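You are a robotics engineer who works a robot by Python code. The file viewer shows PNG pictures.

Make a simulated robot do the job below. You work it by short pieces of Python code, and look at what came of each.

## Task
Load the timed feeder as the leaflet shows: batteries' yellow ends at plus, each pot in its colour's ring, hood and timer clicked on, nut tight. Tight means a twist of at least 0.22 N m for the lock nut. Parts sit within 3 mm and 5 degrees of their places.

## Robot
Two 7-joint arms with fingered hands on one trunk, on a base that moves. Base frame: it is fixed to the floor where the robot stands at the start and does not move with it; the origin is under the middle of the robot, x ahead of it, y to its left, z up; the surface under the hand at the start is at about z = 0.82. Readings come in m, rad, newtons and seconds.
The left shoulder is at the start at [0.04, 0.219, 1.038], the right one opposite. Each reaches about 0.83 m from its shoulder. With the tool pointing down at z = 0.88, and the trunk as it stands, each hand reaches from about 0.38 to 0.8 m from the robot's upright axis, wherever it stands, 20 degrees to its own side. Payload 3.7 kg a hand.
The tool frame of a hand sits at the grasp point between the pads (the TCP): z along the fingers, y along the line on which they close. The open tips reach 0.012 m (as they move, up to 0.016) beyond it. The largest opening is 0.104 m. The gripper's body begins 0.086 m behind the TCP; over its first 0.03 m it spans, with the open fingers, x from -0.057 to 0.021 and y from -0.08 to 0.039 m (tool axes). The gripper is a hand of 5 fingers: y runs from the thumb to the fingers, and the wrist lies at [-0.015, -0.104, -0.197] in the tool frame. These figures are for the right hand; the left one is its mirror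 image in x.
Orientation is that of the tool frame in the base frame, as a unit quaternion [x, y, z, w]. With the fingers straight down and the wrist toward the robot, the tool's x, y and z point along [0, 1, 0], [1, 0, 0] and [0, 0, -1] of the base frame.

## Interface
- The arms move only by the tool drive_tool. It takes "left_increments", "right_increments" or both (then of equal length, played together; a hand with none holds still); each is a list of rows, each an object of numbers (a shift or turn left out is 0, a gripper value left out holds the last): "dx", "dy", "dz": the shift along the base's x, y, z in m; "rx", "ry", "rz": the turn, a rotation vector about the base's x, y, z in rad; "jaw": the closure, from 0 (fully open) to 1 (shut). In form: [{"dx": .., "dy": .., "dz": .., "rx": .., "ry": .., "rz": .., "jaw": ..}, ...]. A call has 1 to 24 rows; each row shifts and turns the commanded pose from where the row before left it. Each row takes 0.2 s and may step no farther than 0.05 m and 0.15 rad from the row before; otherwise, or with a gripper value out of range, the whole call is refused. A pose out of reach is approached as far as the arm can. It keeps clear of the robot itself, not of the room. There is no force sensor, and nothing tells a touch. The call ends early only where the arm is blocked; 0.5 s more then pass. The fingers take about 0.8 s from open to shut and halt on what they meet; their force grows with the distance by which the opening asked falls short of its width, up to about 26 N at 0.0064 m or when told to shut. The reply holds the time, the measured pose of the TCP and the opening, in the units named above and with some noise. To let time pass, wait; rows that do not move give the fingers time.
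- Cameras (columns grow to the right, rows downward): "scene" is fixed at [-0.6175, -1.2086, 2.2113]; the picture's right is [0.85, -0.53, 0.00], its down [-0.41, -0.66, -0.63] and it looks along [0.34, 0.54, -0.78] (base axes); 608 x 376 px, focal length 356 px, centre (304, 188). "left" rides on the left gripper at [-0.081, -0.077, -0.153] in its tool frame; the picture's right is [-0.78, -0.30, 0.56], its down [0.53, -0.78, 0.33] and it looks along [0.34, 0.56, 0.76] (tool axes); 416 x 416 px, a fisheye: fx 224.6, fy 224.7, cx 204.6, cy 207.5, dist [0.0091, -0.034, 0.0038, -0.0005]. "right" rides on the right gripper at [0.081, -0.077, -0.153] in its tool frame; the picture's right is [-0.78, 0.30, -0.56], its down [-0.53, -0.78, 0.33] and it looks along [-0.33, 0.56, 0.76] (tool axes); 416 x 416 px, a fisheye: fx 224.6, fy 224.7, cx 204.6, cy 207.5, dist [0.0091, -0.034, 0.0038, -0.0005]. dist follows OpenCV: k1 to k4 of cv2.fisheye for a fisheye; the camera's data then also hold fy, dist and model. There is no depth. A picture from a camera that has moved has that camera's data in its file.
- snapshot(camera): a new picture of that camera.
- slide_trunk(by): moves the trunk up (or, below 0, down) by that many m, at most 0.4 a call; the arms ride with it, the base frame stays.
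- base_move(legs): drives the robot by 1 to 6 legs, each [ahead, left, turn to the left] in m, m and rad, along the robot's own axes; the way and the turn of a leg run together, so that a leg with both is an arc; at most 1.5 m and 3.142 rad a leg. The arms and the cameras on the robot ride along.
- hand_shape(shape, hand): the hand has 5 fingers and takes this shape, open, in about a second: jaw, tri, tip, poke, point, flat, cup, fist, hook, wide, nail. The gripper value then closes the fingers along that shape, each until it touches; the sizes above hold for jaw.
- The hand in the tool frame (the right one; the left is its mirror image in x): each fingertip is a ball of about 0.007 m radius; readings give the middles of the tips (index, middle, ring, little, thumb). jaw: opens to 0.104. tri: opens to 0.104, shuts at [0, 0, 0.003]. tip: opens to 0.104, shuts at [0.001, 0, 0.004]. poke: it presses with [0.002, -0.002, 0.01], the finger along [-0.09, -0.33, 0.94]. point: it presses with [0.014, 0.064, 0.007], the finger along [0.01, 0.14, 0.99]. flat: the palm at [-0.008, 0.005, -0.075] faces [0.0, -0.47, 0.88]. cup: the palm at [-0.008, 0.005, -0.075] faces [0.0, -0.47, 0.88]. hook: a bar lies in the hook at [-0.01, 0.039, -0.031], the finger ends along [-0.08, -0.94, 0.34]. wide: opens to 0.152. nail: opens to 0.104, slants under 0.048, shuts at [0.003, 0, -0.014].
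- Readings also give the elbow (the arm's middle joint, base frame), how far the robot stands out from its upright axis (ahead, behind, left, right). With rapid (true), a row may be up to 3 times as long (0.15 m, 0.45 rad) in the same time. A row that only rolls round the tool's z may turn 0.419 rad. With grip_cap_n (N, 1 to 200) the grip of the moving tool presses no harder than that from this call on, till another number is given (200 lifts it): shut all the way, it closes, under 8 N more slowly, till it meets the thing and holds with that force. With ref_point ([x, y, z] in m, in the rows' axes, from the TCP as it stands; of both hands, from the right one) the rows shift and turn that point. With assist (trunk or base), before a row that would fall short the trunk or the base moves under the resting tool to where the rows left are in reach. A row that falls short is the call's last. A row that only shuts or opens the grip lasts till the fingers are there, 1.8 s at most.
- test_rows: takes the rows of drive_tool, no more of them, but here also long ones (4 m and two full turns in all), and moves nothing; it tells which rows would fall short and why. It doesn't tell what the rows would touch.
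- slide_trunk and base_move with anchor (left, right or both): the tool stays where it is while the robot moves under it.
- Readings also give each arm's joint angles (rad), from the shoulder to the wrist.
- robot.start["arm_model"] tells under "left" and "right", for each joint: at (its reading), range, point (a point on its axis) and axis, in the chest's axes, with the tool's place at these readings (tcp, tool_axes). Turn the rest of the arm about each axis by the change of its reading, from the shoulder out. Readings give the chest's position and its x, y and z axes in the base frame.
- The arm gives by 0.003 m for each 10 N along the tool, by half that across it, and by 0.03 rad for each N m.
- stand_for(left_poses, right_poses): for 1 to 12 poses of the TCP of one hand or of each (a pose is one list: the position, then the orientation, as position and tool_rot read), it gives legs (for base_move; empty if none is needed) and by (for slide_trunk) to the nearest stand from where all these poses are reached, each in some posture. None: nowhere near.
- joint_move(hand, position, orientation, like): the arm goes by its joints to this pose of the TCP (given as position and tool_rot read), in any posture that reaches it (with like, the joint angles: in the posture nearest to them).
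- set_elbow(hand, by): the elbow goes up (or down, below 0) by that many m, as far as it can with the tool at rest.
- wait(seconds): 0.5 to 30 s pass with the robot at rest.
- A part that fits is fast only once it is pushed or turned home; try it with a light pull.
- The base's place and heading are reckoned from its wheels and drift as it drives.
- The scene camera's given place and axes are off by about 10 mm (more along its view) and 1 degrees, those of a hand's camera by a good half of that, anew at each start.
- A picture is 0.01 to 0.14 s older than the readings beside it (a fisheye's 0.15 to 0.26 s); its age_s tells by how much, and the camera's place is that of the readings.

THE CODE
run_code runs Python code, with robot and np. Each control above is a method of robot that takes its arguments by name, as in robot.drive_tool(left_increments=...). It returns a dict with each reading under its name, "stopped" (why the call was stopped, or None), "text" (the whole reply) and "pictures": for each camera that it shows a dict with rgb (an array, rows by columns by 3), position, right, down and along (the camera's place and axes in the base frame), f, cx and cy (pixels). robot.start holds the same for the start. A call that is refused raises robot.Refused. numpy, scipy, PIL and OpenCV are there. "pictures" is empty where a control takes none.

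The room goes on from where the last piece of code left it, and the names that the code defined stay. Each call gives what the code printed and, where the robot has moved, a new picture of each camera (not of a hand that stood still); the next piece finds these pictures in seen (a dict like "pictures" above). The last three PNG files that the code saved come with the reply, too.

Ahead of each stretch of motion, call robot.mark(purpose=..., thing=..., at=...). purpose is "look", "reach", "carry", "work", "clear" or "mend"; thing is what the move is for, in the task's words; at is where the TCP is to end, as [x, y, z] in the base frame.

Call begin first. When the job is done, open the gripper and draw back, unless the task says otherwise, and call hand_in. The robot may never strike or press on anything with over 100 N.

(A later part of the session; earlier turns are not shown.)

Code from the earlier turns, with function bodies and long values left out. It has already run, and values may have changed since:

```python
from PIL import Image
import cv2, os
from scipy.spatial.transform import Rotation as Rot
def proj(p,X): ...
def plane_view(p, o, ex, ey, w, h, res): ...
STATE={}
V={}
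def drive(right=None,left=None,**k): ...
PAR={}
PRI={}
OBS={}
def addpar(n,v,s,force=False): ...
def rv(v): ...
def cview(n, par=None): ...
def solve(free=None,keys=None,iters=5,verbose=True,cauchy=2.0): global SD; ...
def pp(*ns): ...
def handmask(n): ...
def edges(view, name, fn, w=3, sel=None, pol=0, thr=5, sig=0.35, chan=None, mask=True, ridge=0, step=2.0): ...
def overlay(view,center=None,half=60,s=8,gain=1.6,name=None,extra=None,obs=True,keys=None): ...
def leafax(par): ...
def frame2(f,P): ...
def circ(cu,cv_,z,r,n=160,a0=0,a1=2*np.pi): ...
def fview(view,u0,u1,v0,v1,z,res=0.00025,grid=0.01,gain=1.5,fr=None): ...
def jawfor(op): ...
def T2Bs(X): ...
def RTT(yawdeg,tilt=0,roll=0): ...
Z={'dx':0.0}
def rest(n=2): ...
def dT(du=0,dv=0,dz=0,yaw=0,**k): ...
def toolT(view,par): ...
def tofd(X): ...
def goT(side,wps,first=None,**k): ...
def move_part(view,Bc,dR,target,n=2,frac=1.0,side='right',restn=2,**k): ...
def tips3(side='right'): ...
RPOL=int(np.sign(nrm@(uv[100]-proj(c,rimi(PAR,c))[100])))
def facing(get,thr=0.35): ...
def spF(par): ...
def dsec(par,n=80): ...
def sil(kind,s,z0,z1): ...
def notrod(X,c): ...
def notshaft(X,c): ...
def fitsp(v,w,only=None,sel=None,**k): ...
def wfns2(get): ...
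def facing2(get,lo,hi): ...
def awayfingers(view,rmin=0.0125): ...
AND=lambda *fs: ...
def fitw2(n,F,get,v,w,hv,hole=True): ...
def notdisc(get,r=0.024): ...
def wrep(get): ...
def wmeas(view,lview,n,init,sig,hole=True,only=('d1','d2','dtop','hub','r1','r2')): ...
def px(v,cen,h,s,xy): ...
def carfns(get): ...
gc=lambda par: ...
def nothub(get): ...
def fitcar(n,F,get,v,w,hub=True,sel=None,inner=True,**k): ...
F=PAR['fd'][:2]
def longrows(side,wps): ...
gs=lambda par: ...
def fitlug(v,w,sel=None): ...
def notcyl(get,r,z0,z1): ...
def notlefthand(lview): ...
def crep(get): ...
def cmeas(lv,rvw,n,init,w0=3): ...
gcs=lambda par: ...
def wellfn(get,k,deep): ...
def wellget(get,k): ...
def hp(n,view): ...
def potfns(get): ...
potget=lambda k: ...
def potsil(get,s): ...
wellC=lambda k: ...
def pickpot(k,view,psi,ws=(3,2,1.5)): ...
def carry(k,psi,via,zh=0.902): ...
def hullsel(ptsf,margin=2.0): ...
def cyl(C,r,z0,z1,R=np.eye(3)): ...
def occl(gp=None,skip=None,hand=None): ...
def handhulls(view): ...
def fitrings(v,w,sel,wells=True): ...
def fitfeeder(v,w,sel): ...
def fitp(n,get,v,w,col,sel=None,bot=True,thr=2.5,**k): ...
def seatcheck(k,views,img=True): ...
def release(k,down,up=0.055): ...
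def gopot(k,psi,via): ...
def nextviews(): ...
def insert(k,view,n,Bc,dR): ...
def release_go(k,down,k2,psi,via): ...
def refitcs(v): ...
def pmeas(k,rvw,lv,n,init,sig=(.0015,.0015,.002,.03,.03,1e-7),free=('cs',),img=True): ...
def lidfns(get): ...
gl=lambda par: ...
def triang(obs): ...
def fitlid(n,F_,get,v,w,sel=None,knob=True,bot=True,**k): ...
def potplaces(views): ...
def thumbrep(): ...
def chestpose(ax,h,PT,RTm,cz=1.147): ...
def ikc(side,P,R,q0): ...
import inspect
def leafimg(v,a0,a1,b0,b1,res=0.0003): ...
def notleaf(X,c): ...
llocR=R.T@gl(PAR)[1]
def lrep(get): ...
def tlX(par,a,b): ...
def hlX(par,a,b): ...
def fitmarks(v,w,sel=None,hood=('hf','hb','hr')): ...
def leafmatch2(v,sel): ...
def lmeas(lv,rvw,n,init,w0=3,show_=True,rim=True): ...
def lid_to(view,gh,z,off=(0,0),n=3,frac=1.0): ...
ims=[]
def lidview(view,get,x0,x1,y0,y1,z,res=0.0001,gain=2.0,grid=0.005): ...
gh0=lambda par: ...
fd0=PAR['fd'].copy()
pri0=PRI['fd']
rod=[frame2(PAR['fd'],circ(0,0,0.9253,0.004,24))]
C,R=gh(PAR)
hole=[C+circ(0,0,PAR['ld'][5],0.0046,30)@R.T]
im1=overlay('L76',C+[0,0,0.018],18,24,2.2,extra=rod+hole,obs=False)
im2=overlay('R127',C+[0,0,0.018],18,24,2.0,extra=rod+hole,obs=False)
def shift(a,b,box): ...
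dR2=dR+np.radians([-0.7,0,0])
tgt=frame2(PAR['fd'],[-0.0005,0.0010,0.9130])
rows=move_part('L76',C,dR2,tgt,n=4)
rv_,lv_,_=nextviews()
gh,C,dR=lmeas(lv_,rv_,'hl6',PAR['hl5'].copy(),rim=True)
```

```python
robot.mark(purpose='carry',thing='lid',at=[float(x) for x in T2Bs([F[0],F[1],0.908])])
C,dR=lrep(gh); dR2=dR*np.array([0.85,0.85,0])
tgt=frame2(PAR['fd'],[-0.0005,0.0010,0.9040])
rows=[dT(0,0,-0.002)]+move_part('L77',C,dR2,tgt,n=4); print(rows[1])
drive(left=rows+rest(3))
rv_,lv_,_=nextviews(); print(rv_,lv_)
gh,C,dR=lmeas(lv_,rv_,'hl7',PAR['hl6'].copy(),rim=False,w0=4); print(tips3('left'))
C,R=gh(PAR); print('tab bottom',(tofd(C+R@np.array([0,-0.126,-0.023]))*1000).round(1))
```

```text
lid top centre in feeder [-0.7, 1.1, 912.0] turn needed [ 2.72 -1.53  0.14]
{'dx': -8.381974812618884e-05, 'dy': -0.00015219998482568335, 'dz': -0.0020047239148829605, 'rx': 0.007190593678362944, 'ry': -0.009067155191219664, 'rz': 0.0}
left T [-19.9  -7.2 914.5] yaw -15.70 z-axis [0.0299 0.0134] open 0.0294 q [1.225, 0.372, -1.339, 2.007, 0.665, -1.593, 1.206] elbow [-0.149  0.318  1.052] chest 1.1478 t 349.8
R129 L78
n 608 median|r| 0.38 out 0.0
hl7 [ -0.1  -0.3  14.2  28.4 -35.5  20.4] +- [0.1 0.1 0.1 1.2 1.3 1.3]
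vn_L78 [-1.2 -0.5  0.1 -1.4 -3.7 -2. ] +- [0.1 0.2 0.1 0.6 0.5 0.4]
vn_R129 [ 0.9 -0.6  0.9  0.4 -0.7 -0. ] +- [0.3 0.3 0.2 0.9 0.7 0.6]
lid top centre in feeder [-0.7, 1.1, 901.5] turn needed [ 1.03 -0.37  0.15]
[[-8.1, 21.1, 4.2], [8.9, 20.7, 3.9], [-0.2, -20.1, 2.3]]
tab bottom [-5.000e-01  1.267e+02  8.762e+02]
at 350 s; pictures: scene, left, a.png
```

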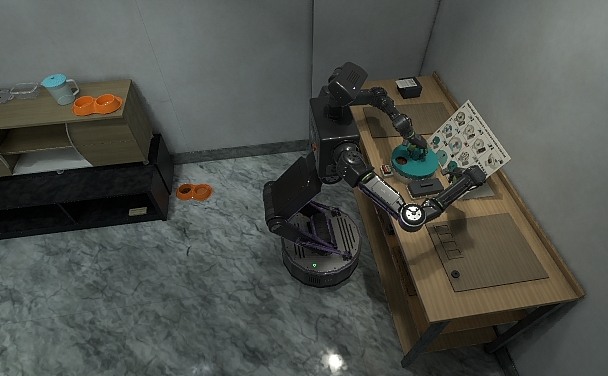

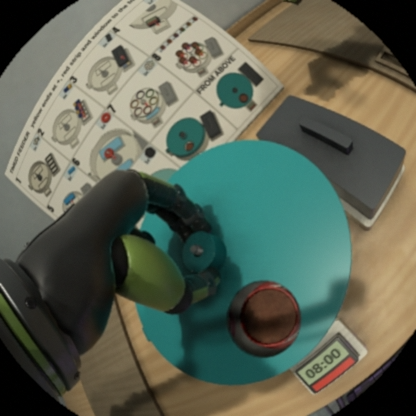

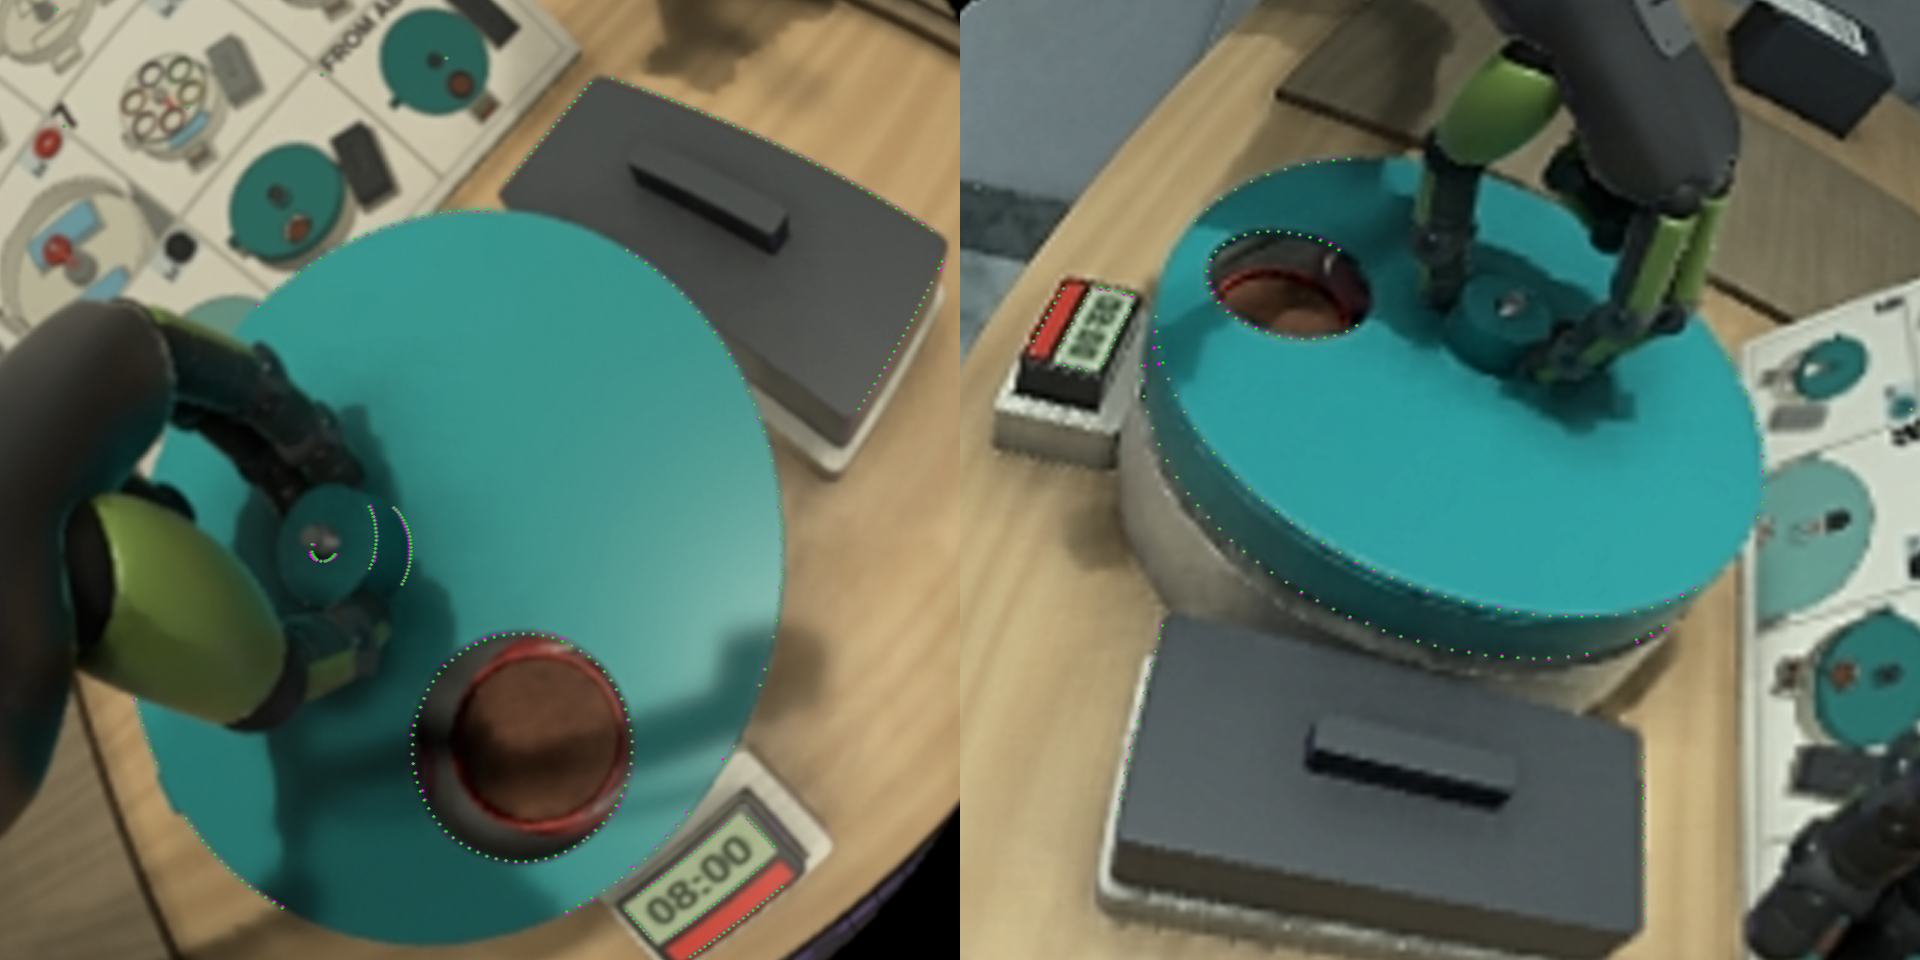

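```python
C,dR=lrep(gh); dR2=dR*np.array([0.8,0.8,0])
tgt=frame2(PAR['fd'],[-0.0006,0.0010,0.8928])
rows=move_part('L78',C,dR2,tgt,n=4); print(rows[1])
drive(left=rows+rest(2))
rv_,lv_,_=nextviews(); print(rv_,lv_)
gh,C,dR=lmeas(lv_,rv_,'hl8',PAR['hl7'].copy(),rim=False,w0=4); print(tips3('left'))
C,R=gh(PAR); print('tab bottom',(tofd(C+R@np.array([0,-0.126,-0.023]))*1000).round(1))
```

```text
lid top centre in feeder [-0.7, 1.1, 901.5] turn needed [ 1.03 -0.37  0.15]
{'dx': -2.6133165130695314e-05, 'dy': -7.472194204685933e-05, 'dz': -0.0021665492757168, 'rx': 0.002843355648604616, 'ry': -0.0025577327904314643, 'rz': 0.0}
left T [-19.4  -7.3 907.4] yaw -15.98 z-axis [0.0424 0.0326] open 0.0267 q [1.218, 0.365, -1.358, 1.997, 0.641, -1.59, 1.199] elbow [-0.147  0.317  1.05 ] chest 1.15 t 351.4
R130 L79
n 613 median|r| 0.38 out 0.0
hl8 [ -0.2  -0.8  13.9  33.9 -38.2  13. ] +- [0.1 0.1 0.1 1.2 1.3 1.3]
vn_L79 [-1.4 -0.6  0.  -0.4 -0.6 -1.7] +- [0.1 0.2 0.1 0.6 0.5 0.4]
vn_R130 [ 1.3 -0.1  0.8  0.5 -1.  -0.1] +- [0.3 0.3 0.2 0.8 0.7 0.6]
lid top centre in feeder [-0.6, 0.8, 894.5] turn needed [ 0.11 -0.1   0.08]
[[-8.6, 18.4, 3.6], [9.8, 19.5, 2.7], [-0.2, -17.2, 2.0]]
tab bottom [-5.000e-01  1.268e+02  8.713e+02]
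at 351 s; pictures: scene, left, a.png
```

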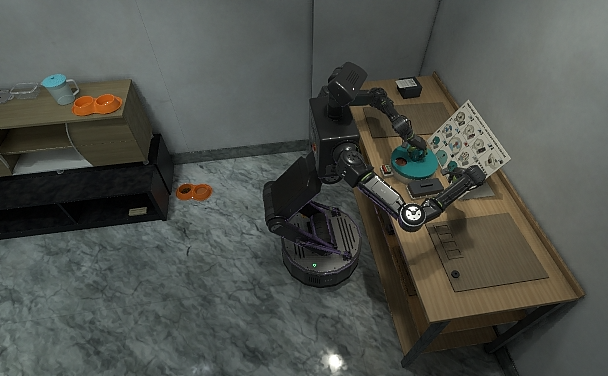

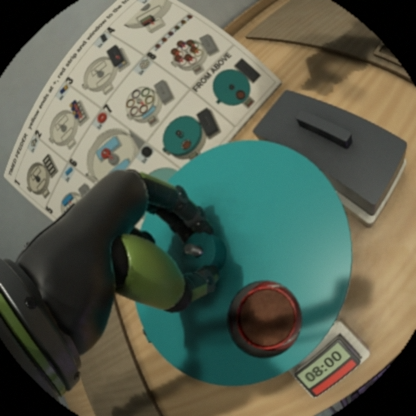

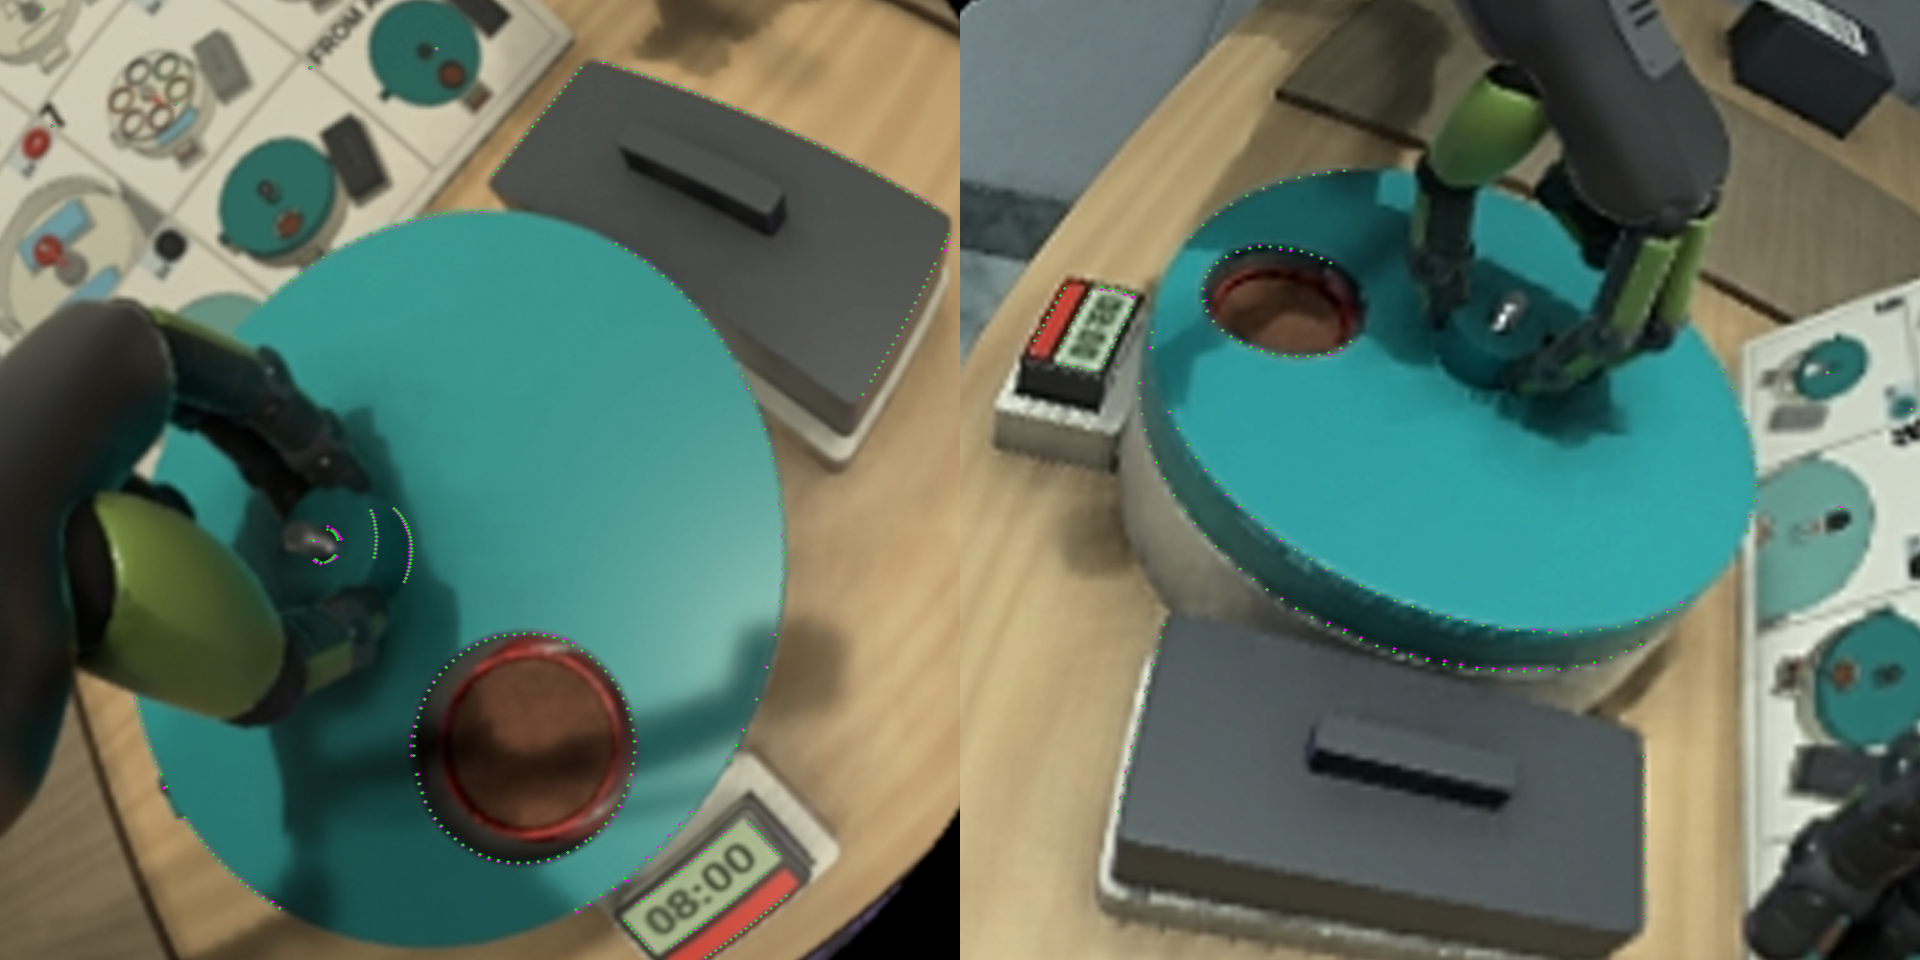

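```python
addpar('ls',np.r_[C,Rot.from_matrix(R@rv([0,0,PAR['fd'][2]+np.pi]).T).as_rotvec()],[.001,.001,.001,.005,.005,.01],force=True)
N0=PAR['nut0']
for pp_ in (0,20,40):
  for hi in (120,150,180):
    wps=[(N0[0],N0[1],0.88,pp_),(N0[0],N0[1],0.846,pp_),(N0[0],N0[1],0.90,pp_),(-0.03,-0.3,0.97,(pp_+hi)/2),(F[0],F[1],0.96,hi),(F[0],F[1],0.93,hi)]+[(F[0],F[1],0.925,a) for a in range(hi-30,-121,-30)]
    t=robot.test_rows(right_increments=longrows('right',wps)); print(pp_,hi,t['text'].split('right fingertips')[0][:300].strip())
q0=np.array(STATE['right_joint angles'])
for a in list(range(60,200,20)):
    Pc,Rc=chestpose((-0.470,0.004),0,[F[0],F[1],0.925],RTT(a),cz=1.15); q0,e,m,el=ikc('right',Pc,Rc,q0); print(a,q0.round(2),round(e,3),round(m,2),el.round(3))
q0=np.array(STATE['right_joint angles'])
for a in list(range(40,-120,-20)):
    Pc,Rc=chestpose((-0.470,0.004),0,[F[0],F[1],0.925],RTT(a),cz=1.15); q0,e,m,el=ikc('right',Pc,Rc,q0); print(a,q0.round(2),round(e,3),round(m,2),el.round(3))
```

```text
0 120 right hand would fall short: row 10, 11, 12, 13, 14 (row 10: the arm would meet the other arm; short by 0.001 m and 0.314 rad; another posture of the arm reaches the last pose; with assist the robot looks for a place from which the rows are in reach)
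0 150 right hand would fall short: row 11, 12, 13, 14, 15 (row 11: the arm would meet the other arm; short by 0.0 m and 0.314 rad; another posture of the arm reaches the last pose; with assist the robot looks for a place from which the rows are in reach)
0 180 right hand would fall short: row 12, 13, 14, 15, 16 (row 12: the arm would meet the other arm; short by 0.001 m and 0.314 rad; another posture of the arm reaches the last pose; with assist the robot looks for a place from which the rows are in reach)
20 120 right hand would fall short: row 10, 11, 12, 13, 14 (row 10: the arm would meet the other arm; short by 0.001 m and 0.314 rad; another posture of the arm reaches the last pose; with assist the robot looks for a place from which the rows are in reach)
20 150 right hand would fall short: row 11, 12, 13, 14, 15 (row 11: the arm would meet the other arm; short by 0.001 m and 0.314 rad; another posture of the arm reaches the last pose; with assist the robot looks for a place from which the rows are in reach)
20 180 right hand would fall short: row 12, 13, 14, 15, 16 (row 12: the arm would meet the other arm; short by 0.001 m and 0.314 rad; another posture of the arm reaches the last pose; with assist the robot looks for a place from which the rows are in reach)
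40 120 right hand would fall short: row 10, 11, 12, 13, 14 (row 10: the arm would meet the other arm; short by 0.001 m and 0.314 rad; another posture of the arm reaches the last pose; with assist the robot looks for a place from which the rows are in reach)
40 150 right hand would fall short: row 11, 12, 13, 14, 15 (row 11: the arm would meet the other arm; short by 0.0 m and 0.314 rad; another posture of the arm reaches the last pose; with assist the robot looks for a place from which the rows are in reach)
40 180 right hand would fall short: row 12, 13, 14, 15, 16 (row 12: the arm would meet the other arm; short by 0.0 m and 0.314 rad; another posture of the arm reaches the last pose; with assist the robot looks for a place from which the rows are in reach)
60 [ 1.21  0.57 -1.22  1.89  1.2  -1.17  0.2 ] 0.0 0.62 [ 0.301 -0.373 -0.09 ]
80 [ 1.2   0.54 -1.18  1.75  1.47 -1.19 -0.3 ] 0.0 0.77 [ 0.305 -0.364 -0.092]
100 [ 1.22  0.46 -1.15  1.57  1.68 -1.33 -0.74] 0.0 0.68 [ 0.316 -0.342 -0.092]
120 [ 1.24  0.36 -1.15  1.39  1.8  -1.53 -1.11] 0.0 0.48 [ 0.329 -0.311 -0.088]
140 [ 1.38  0.27 -1.33  1.21  1.98 -1.64 -1.48] 0.0 0.37 [ 0.345 -0.283 -0.054]
160 [ 1.58  0.15 -1.69  1.04  2.25 -1.69 -1.9 ] 0.0 0.32 [ 0.356 -0.246  0.001]
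180 [ 1.73 -0.01 -2.05  0.93  2.47 -1.74 -2.32] 0.0 0.26 [ 0.354 -0.196  0.043]
40 [ 1.18  0.53 -1.21  1.99  0.93 -1.32  0.66] 0.0 0.53 [ 0.303 -0.363 -0.099]
20 [ 1.21  0.47 -1.27  2.03  0.76 -1.52  1.07] 0.0 0.49 [ 0.315 -0.343 -0.096]
0 [ 1.41  0.39 -1.5   2.    0.79 -1.65  1.55] 0.0 0.36 [ 0.337 -0.318 -0.046]
-20 [ 1.68  0.25 -1.77  1.91  1.03 -1.65  2.03] 0.0 0.36 [ 0.35  -0.277  0.031]
-40 [ 1.84  0.09 -1.94  1.77  1.31 -1.63  2.36] 0.0 0.37 [ 0.347 -0.228  0.079]
-60 [ 1.91 -0.04 -2.05  1.6   1.58 -1.64  2.59] 0.0 0.37 [ 0.34  -0.188  0.099]
-80 [ 1.95 -0.14 -2.15  1.42  1.85 -1.65  2.75] 0.0 0.25 [ 0.333 -0.157  0.107]
-100 [ 1.95 -0.21 -2.24  1.23  2.09 -1.69  2.91] 0.001 0.1 [ 0.329 -0.136  0.103]
at 351 s; pictures: scene
```

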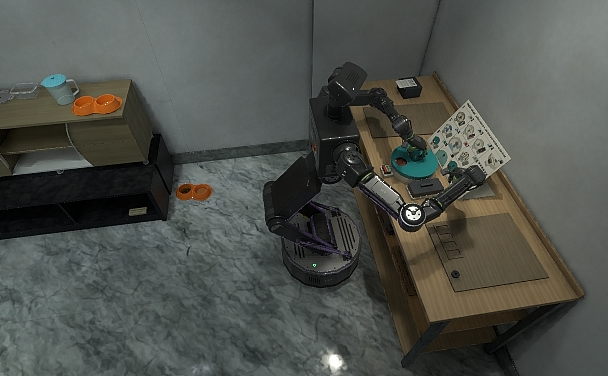

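```python
robot.mark(purpose='clear',thing='lid',at=[float(x) for x in T2Bs([-0.045,0.240,0.970])])
drive(left=[dict(Z,jaw=jawfor(0.054)),dT(0,0,0.008),dT(0,0,0.020)])
robot.mark(purpose='reach',thing='lock nut',at=[float(x) for x in T2Bs([N0[0],N0[1],0.846])])
rl=goT('left',[(F[0]-0.003,F[1]+0.012,0.958,-17),(-0.030,0.10,0.972,-22),(-0.045,0.240,0.970,-28)],vmax=0.03)
rr=goT('right',[(-0.030,-0.53,0.945,28),(N0[0],N0[1],0.880,20)],vmax=0.04)
print(len(rl),len(rr))
t=robot.test_rows(right_increments=rr); print(t['text'][:60]); t=robot.test_rows(left_increments=rl); print(t['text'][:60])
n=max(len(rl),len(rr)); drive(right=rr+rest(n-len(rr)+3),left=rl+rest(n-len(rl)+3))
rv_,lv_,_=nextviews(); print(rv_,lv_)
Image.fromarray(np.hstack([cv2.resize(V[v]['rgb'],None,fx=2.3,fy=2.3,interpolation=cv2.INTER_CUBIC) for v in (lv_,rv_)])).save('b.png')
```

```text
left T [-19.9  -8.7 935.7] yaw -15.91 z-axis [0.0374 0.0328] open 0.0558 q [1.26, 0.356, -1.309, 2.009, 0.702, -1.641, 1.183] elbow [-0.145  0.315  1.063] chest 1.1499 t 353.3
11 11
every row is in reach
right fingertips at the last pose, as 
every row is in reach
left fingertips at the last pose, as n
right T [ -47.8 -605.1  881.1] yaw 20.23 z-axis [-0.0039  0.0024] open 0.0477 q [0.965, 1.527, -1.168, 1.164, 2.15, -0.935, -0.948] elbow [-0.399 -0.532  1.136] chest 1.146 t 357.1
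left T [-44.9 237.  970.2] yaw -28.06 z-axis [-0.0018 -0.0009] open 0.0558 q [1.152, 1.237, -1.011, 2.199, 1.283, -1.19, 0.457] elbow [-0.319  0.518  1.106] chest 1.146 t 357.1
R131 L80
at 357 s; pictures: scene, right, left, b.png
```

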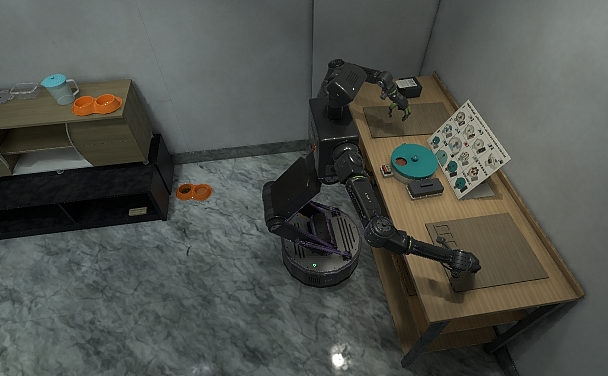

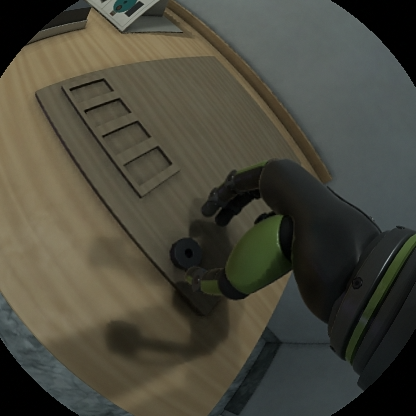

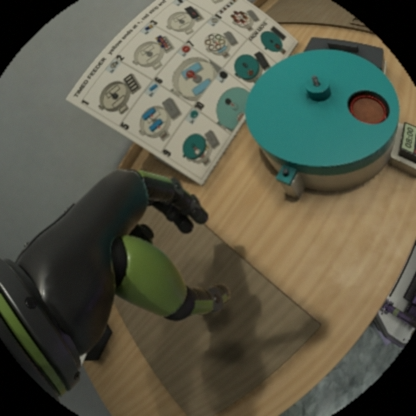

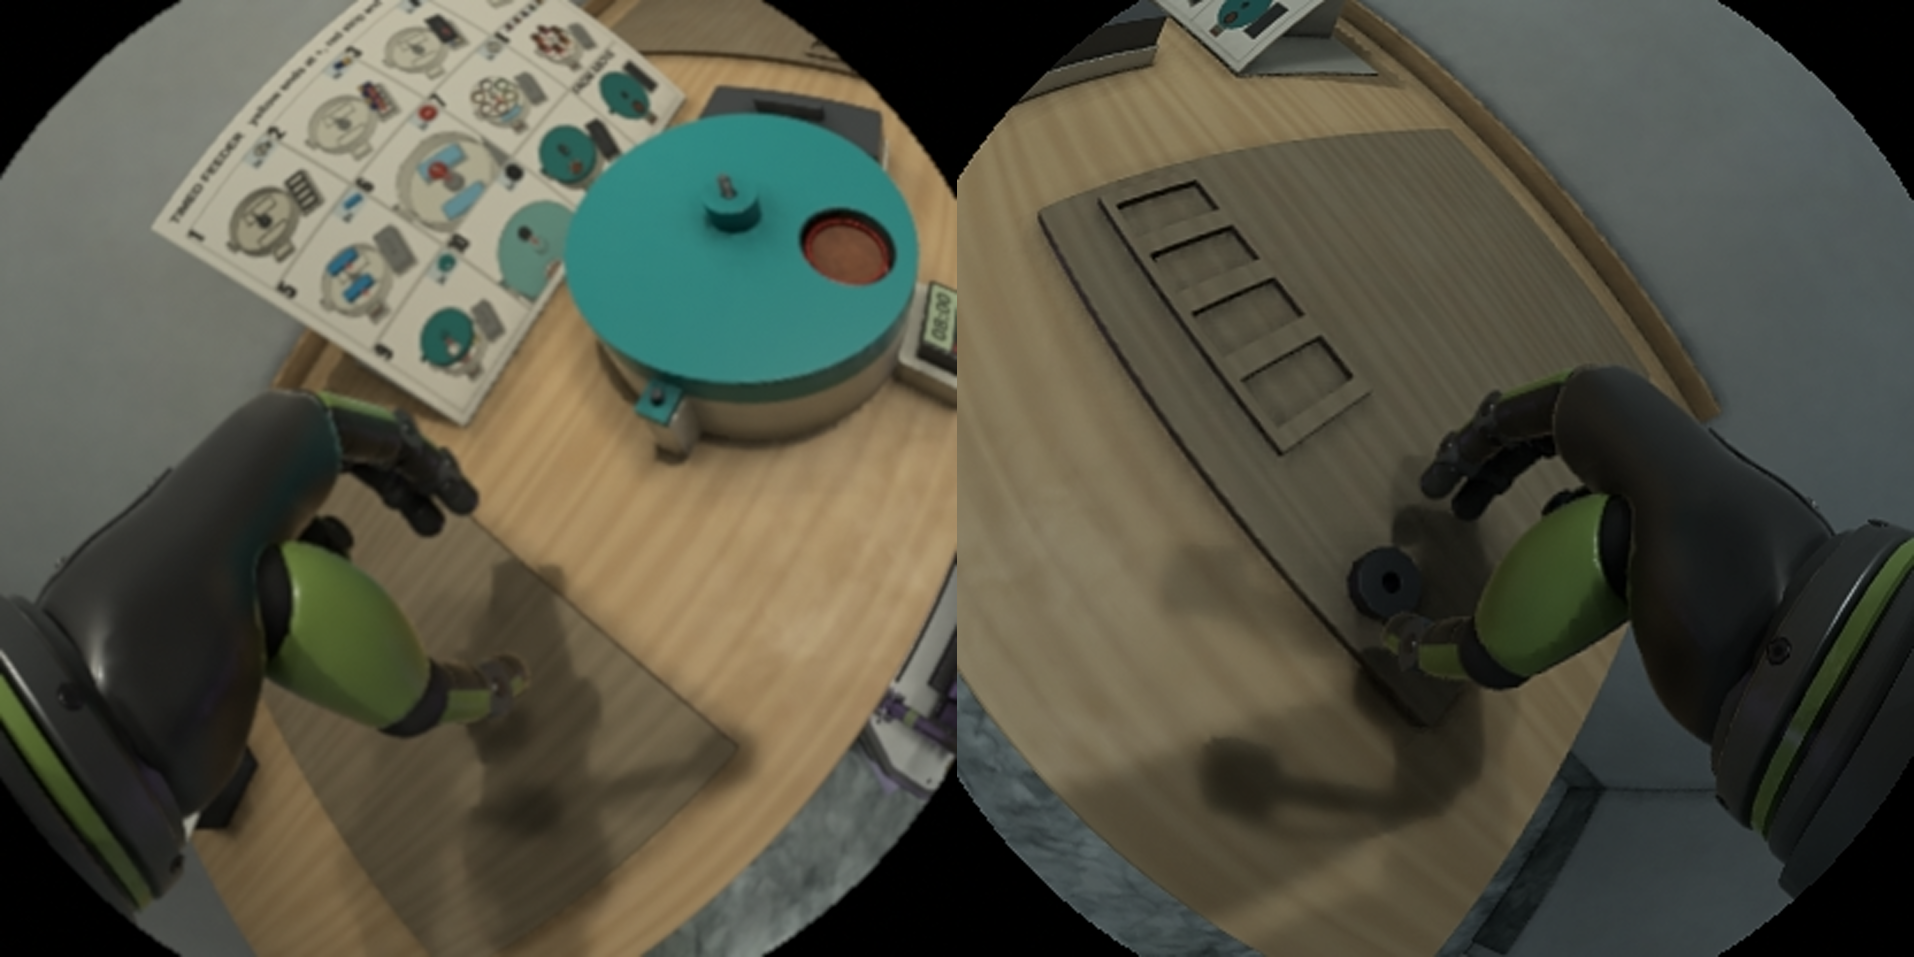

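```python
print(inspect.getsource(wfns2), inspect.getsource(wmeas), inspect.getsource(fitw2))
cview('R131'); N0=PAR['nut0']
ex=[circ(N0[0],N0[1],N0[2],0.016,40),circ(N0[0],N0[1],N0[2],0.0048,20),circ(N0[0],N0[1],0.8315,0.016,40)]
im1=overlay('R131',N0[:3],26,18,4.0,extra=ex,obs=False); im2=overlay('R131',N0[:3],26,18,5.0,obs=False)
Image.fromarray(np.hstack([im1,im2])).save('a.png')
```

```text
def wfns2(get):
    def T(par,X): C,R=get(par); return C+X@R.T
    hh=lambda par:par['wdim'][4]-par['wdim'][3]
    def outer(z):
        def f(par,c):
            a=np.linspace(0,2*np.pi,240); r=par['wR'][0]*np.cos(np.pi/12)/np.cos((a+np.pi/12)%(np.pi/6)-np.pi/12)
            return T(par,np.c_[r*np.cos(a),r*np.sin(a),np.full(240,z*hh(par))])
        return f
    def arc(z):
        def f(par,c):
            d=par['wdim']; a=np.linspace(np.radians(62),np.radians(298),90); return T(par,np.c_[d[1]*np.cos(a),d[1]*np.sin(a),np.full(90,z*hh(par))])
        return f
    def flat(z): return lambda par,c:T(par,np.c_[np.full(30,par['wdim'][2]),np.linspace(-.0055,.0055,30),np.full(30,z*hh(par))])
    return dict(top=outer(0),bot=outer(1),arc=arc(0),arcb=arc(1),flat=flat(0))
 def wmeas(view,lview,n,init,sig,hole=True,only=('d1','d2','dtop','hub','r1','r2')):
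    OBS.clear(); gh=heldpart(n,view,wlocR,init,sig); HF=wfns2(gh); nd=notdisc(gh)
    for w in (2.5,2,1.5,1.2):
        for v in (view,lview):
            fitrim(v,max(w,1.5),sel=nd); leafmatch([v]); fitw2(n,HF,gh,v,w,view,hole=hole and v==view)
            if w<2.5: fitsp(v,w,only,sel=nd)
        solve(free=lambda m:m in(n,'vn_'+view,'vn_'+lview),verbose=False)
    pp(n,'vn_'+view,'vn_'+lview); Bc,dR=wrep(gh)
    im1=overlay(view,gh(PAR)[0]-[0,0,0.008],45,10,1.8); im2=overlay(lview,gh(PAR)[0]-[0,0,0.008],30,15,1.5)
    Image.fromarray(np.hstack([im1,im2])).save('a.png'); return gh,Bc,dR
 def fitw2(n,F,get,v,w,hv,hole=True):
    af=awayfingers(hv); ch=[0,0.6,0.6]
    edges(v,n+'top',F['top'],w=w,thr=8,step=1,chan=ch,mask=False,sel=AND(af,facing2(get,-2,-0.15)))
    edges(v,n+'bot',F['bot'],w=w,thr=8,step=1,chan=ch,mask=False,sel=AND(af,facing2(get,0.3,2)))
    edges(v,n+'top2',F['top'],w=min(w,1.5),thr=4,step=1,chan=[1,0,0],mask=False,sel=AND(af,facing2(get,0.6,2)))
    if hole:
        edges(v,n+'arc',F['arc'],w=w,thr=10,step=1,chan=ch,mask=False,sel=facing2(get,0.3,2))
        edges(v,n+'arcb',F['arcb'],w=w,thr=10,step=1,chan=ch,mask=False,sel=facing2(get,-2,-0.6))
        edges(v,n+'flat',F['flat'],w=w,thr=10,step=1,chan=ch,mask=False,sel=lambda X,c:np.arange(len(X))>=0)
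at 357 s; pictures: a.png
```

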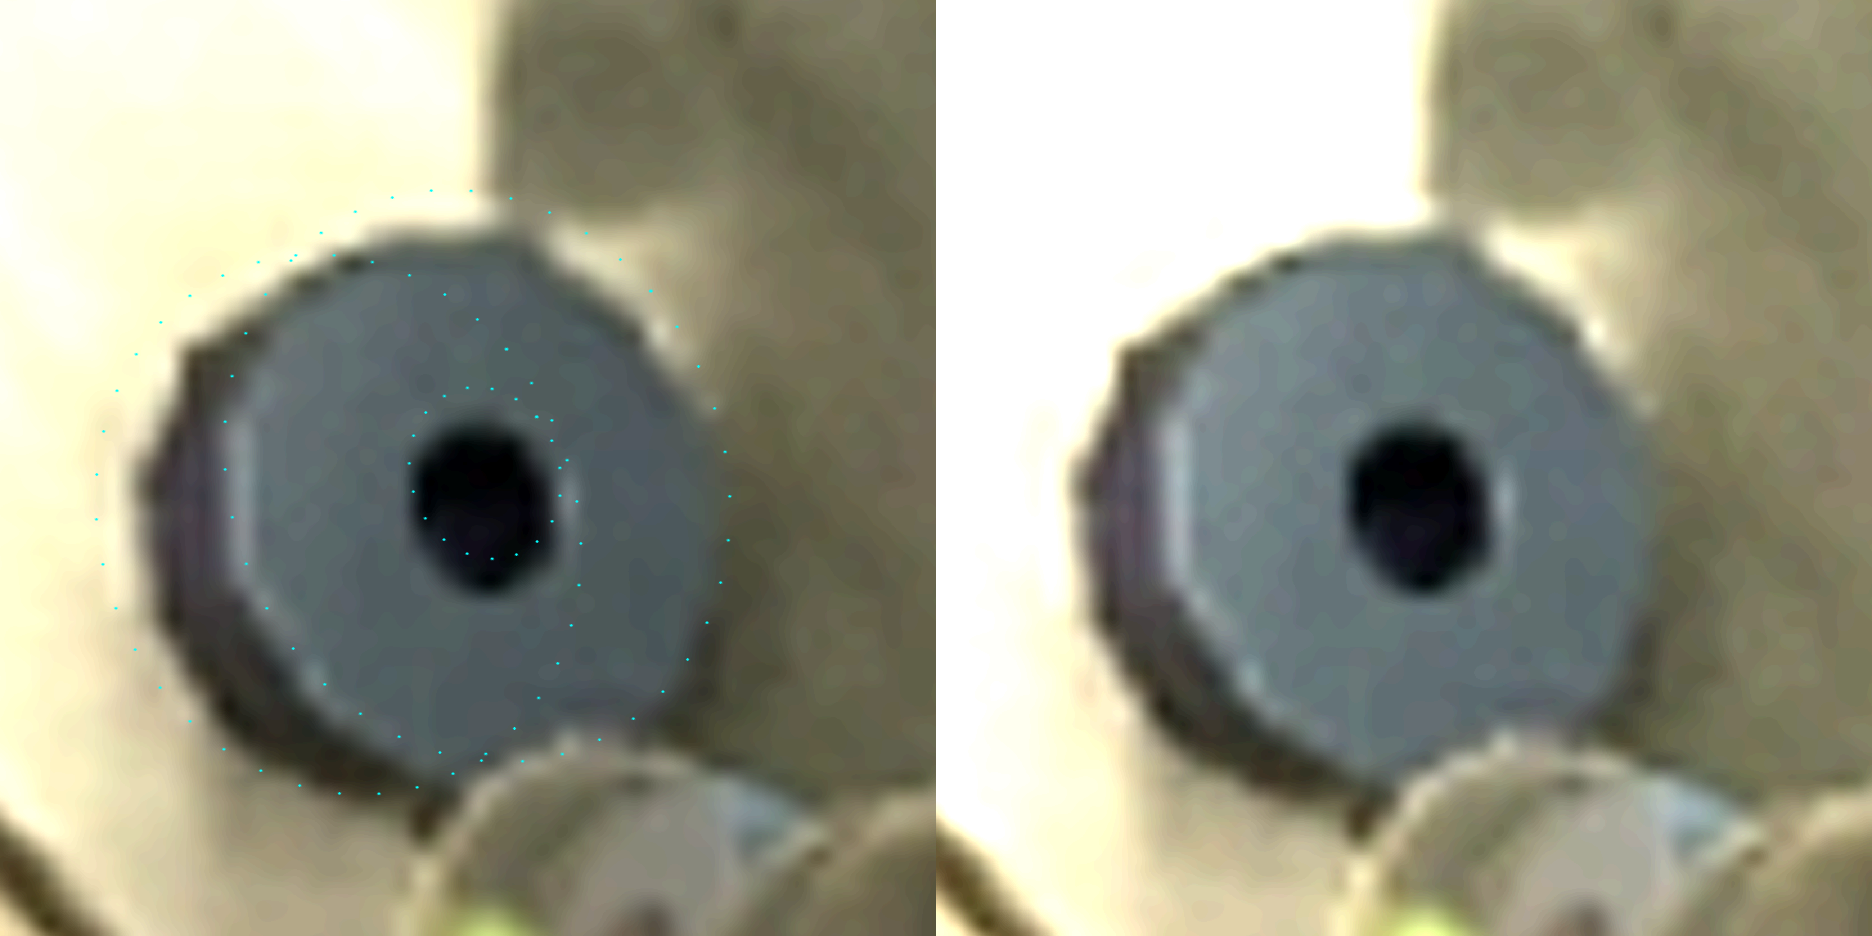

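```python
addpar('nd',[0.0155,0.012,0.0047],[.001,.003,.0005],force=True)   # radius, height, hole radius
addpar('nt',[N0[0]-0.001,N0[1]-0.001,0.8315],[.003,.003,.0005],force=True)  # foot centre
gn=lambda par:(par['nt']+[0,0,par['nd'][1]],np.eye(3))
def nutfns(get):
    def T(par,X): C,R=get(par); return C+X@R.T
    return dict(top=lambda par,c:T(par,circ(0,0,0,par['nd'][0],160)),bot=lambda par,c:T(par,circ(0,0,-par['nd'][1],par['nd'][0],160)),hole=lambda par,c:T(par,circ(0,0,0,par['nd'][2],50)))
NF=nutfns(gn)
def fitnut(n,F_,get,v,w,sel=None,hole=True,out=[1,.5,-1],mask=True):
    ex=[sel] if sel else []
    edges(v,n+'top',F_['top'],w=w,thr=3,step=1,chan=out,pol=RPOL,sel=AND(facing2(get,-2,-0.1),*ex),mask=mask)
    edges(v,n+'top2',F_['top'],w=min(w,2),thr=3,step=1,chan=[0,.5,.5],pol=-RPOL,sel=AND(facing2(get,0.4,2),*ex),mask=mask)
    edges(v,n+'bot',F_['bot'],w=w,thr=4,step=1,chan=[.3,.5,.2],pol=RPOL,sel=AND(facing2(get,0.3,2),*ex),mask=mask)
    if hole: edges(v,n+'hole',F_['hole'],w=w,thr=4,step=0.7,chan=[0,.5,.5],pol=RPOL,mask=False)
OBS.clear()
for w in (3,2.5,2,1.5,1.2):
    fitnut('nt',NF,gn,'R131',w); solve(free=lambda m:m in('nt','nd'),verbose=(w==1.2))
pp('nt','nd')
# older views of the nut
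cand=[]
for v in V:
    if V[v]['cam']!='right' or 'vn_'+v not in PAR or v=='R131': continue
    c=cview(v); uv=proj(c,gn(PAR)[0]); d=np.linalg.norm(c['position']-gn(PAR)[0])
    if 20<uv[0]<396 and 20<uv[1]<396 and np.hypot(*(uv-207))<215 and handmask(v)[int(uv[1]),int(uv[0])]==0: cand.append((round(d,3),v,uv.round()))
print(sorted(cand,key=lambda x:x[0])[:14])
ims=[overlay('R131',gn(PAR)[0],26,12,4.0)]
for d,v,_ in sorted(cand,key=lambda x:x[0])[:6:3]:
    ims.append(overlay(v,gn(PAR)[0],26,12,3.0,extra=[NF['top'](PAR,0)[::5],NF['bot'](PAR,0)[::5]],obs=False))
Image.fromarray(np.hstack(ims)).save('a.png')
P,R=toolT('R131',PAR); print('nut top in tool',(R.T@(gn(PAR)[0]-P)*1000).round(1))
```

```text
n 96 median|r| 0.34 out 0.0
nt [ -47.4 -609.2  831.6] +- [0.3 0.2 0.5]
nd [16.  10.9  4.7] +- [0.1 0.3 0.1]
[(np.float64(0.159), 'R53', array([ 96., 268.])), (np.float64(0.172), 'R4', array([115., 336.])), (np.float64(0.175), 'R42', array([139., 327.])), (np.float64(0.186), 'R52', array([ 93., 264.])), (np.float64(0.186), 'R54', array([ 93., 271.])), (np.float64(0.196), 'R5', array([111., 329.])), (np.float64(0.198), 'R3', array([105., 330.])), (np.float64(0.198), 'R3b', array([106., 330.])), (np.float64(0.201), 'R41', array([128., 323.])), (np.float64(0.216), 'R14', array([ 89., 125.])), (np.float64(0.234), 'R13', array([ 84., 140.])), (np.float64(0.249), 'R7', array([264., 316.])), (np.float64(0.263), 'R22', array([ 34., 103.])), (np.float64(0.268), 'R6', array([246., 318.]))]
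nut top in tool [-4.2 -1.  38.6]
at 357 s; pictures: a.png
```

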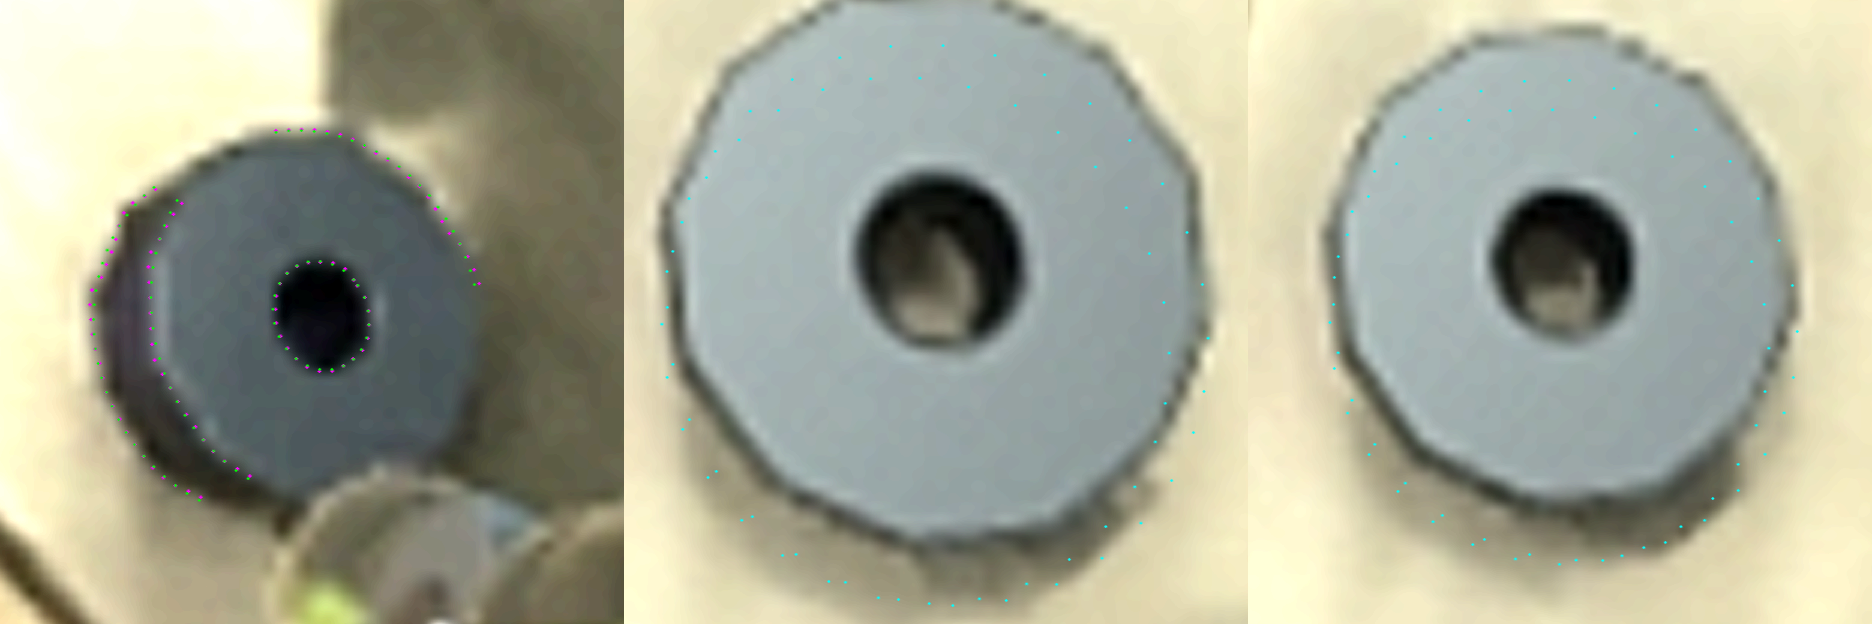

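```python
fr0=np.array([0,0,0.])
Image.fromarray(np.hstack([fview(v,-0.09,0.03,-0.66,-0.50,0.8315,res=0.00025,gain=g,fr=fr0) for v,g in (('R131',2.8),('R53',2.0),('R14',2.0))])).save('a.png')
ims=[]
for v in ('R14','R13','R7','R22'):
    ims.append(overlay(v,np.array([-0.0487,-0.6064,0.842]),20,12,3.0,extra=[circ(-0.0487,-0.6064,z,0.016,24) for z in (0.8315,0.847)],obs=False))
Image.fromarray(np.hstack(ims)).save('b.png')
for v in ('R14','R13','R7','R22','R53','R131'): print(v,(cview(v)['position']-[-0.0487,-0.6064,0.842]).round(3))
```

```text
R14 [0.125 0.06  0.166]
R13 [0.124 0.06  0.19 ]
R7 [-0.047  0.178  0.164]
R22 [0.124 0.136 0.187]
R53 [-0.016 -0.022  0.158]
R131 [-0.108  0.049  0.194]
at 357 s; pictures: a.png, b.png
```

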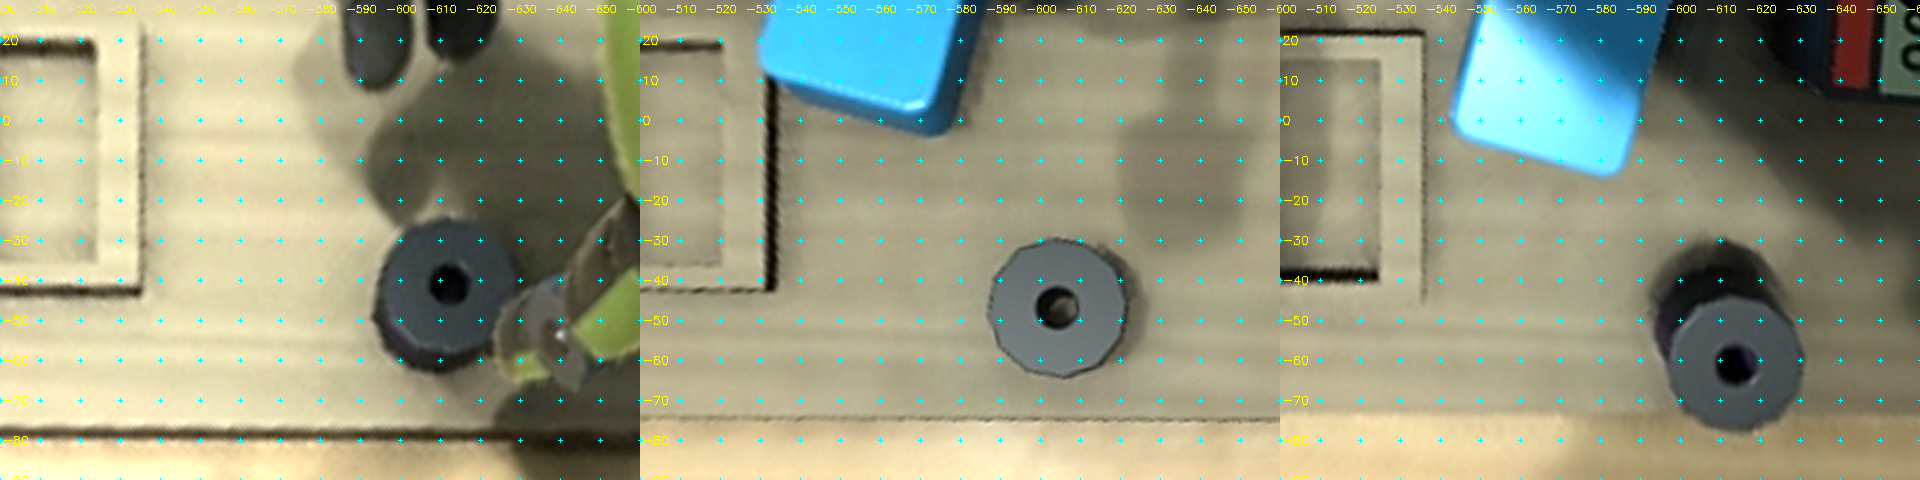

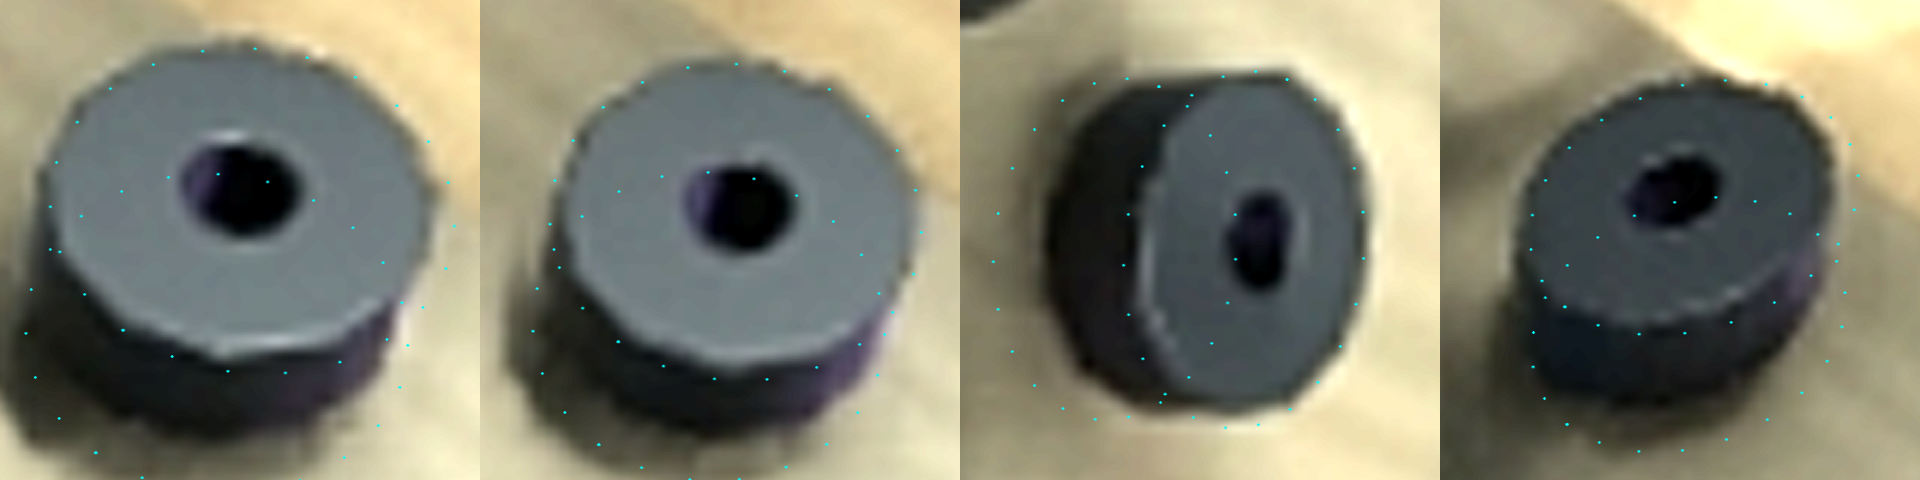

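```python
addpar('nd',[0.0155,0.0115,0.0047],[.001,.003,.0005],force=True)
addpar('nt',[-0.0487,-0.6066,0.8360],[.003,.003,.003],force=True)
OBS.clear(); VS=('R131','R53','R14','R13','R7','R22')
for w in (3,2.5,2,1.5,1.2):
    for v in VS: fitnut('nt',NF,gn,v,w)
    OBS.pop(('R53','nttop2'),None); OBS.pop(('R53','ntbot'),None)
    solve(free=lambda m:m in('nt','nd')+tuple('vn_'+v for v in VS),verbose=(w==1.2))
pp('nt','nd',*['vn_'+v for v in VS])
Image.fromarray(np.hstack([overlay(v,gn(PAR)[0],26,9,3.2) for v in VS[:4]])).save('a.png')
P,R=toolT('R131',PAR); print('nut top in tool',(R.T@(gn(PAR)[0]-P)*1000).round(1), gn(PAR)[0])
Image.fromarray(np.hstack([np.clip(leafimg(v,-0.075,-0.03,0.215,0.275,0.0001)*1.5,0,255).astype(np.uint8)[:599,:449] for v in ('R60','R59')]+[np.clip(leafimg(v,0.02,0.065,0.215,0.275,0.0001)*1.3,0,255).astype(np.uint8)[:599,:449] for v in ('L36','L35')])).save('c.png')
```

```text
n 628 median|r| 0.43 out 0.0
nt [ -48.2 -607.4  837.1] +- [0.2 0.2 0.4]
nd [15.5 11.2  4.6] +- [0.  0.1 0. ]
vn_R131 [ 1.1 -1.4  0.8  1.3  0.7 -0.1] +- [0.4 0.4 0.6 1.4 1.4 1.5]
vn_R53 [ 0.2  0.1  2.   0.2  0.7 -0.1] +- [0.4 0.3 0.5 1.4 1.4 1.5]
vn_R14 [ 0.2  0.1 -0.1  0.1  0.3  0.2] +- [0.2 0.2 0.3 0.9 0.9 1. ]
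vn_R13 [-0.7  0.2 -0.4  0.1 -1.9 -0.7] +- [0.2 0.2 0.3 0.9 0.9 1. ]
vn_R7 [ 0.   0.5 -0.4 -1.7  0.2  0.3] +- [0.2 0.3 0.3 0.9 0.9 1. ]
vn_R22 [ 0.6 -0.2  0.4 -0.1  1.9  1.1] +- [0.3 0.2 0.3 0.9 0.9 0.9]
nut top in tool [-1.8 -3.2 33.3] [-0.04818382 -0.60738667  0.84832274]
at 357 s; pictures: a.png, c.png
```

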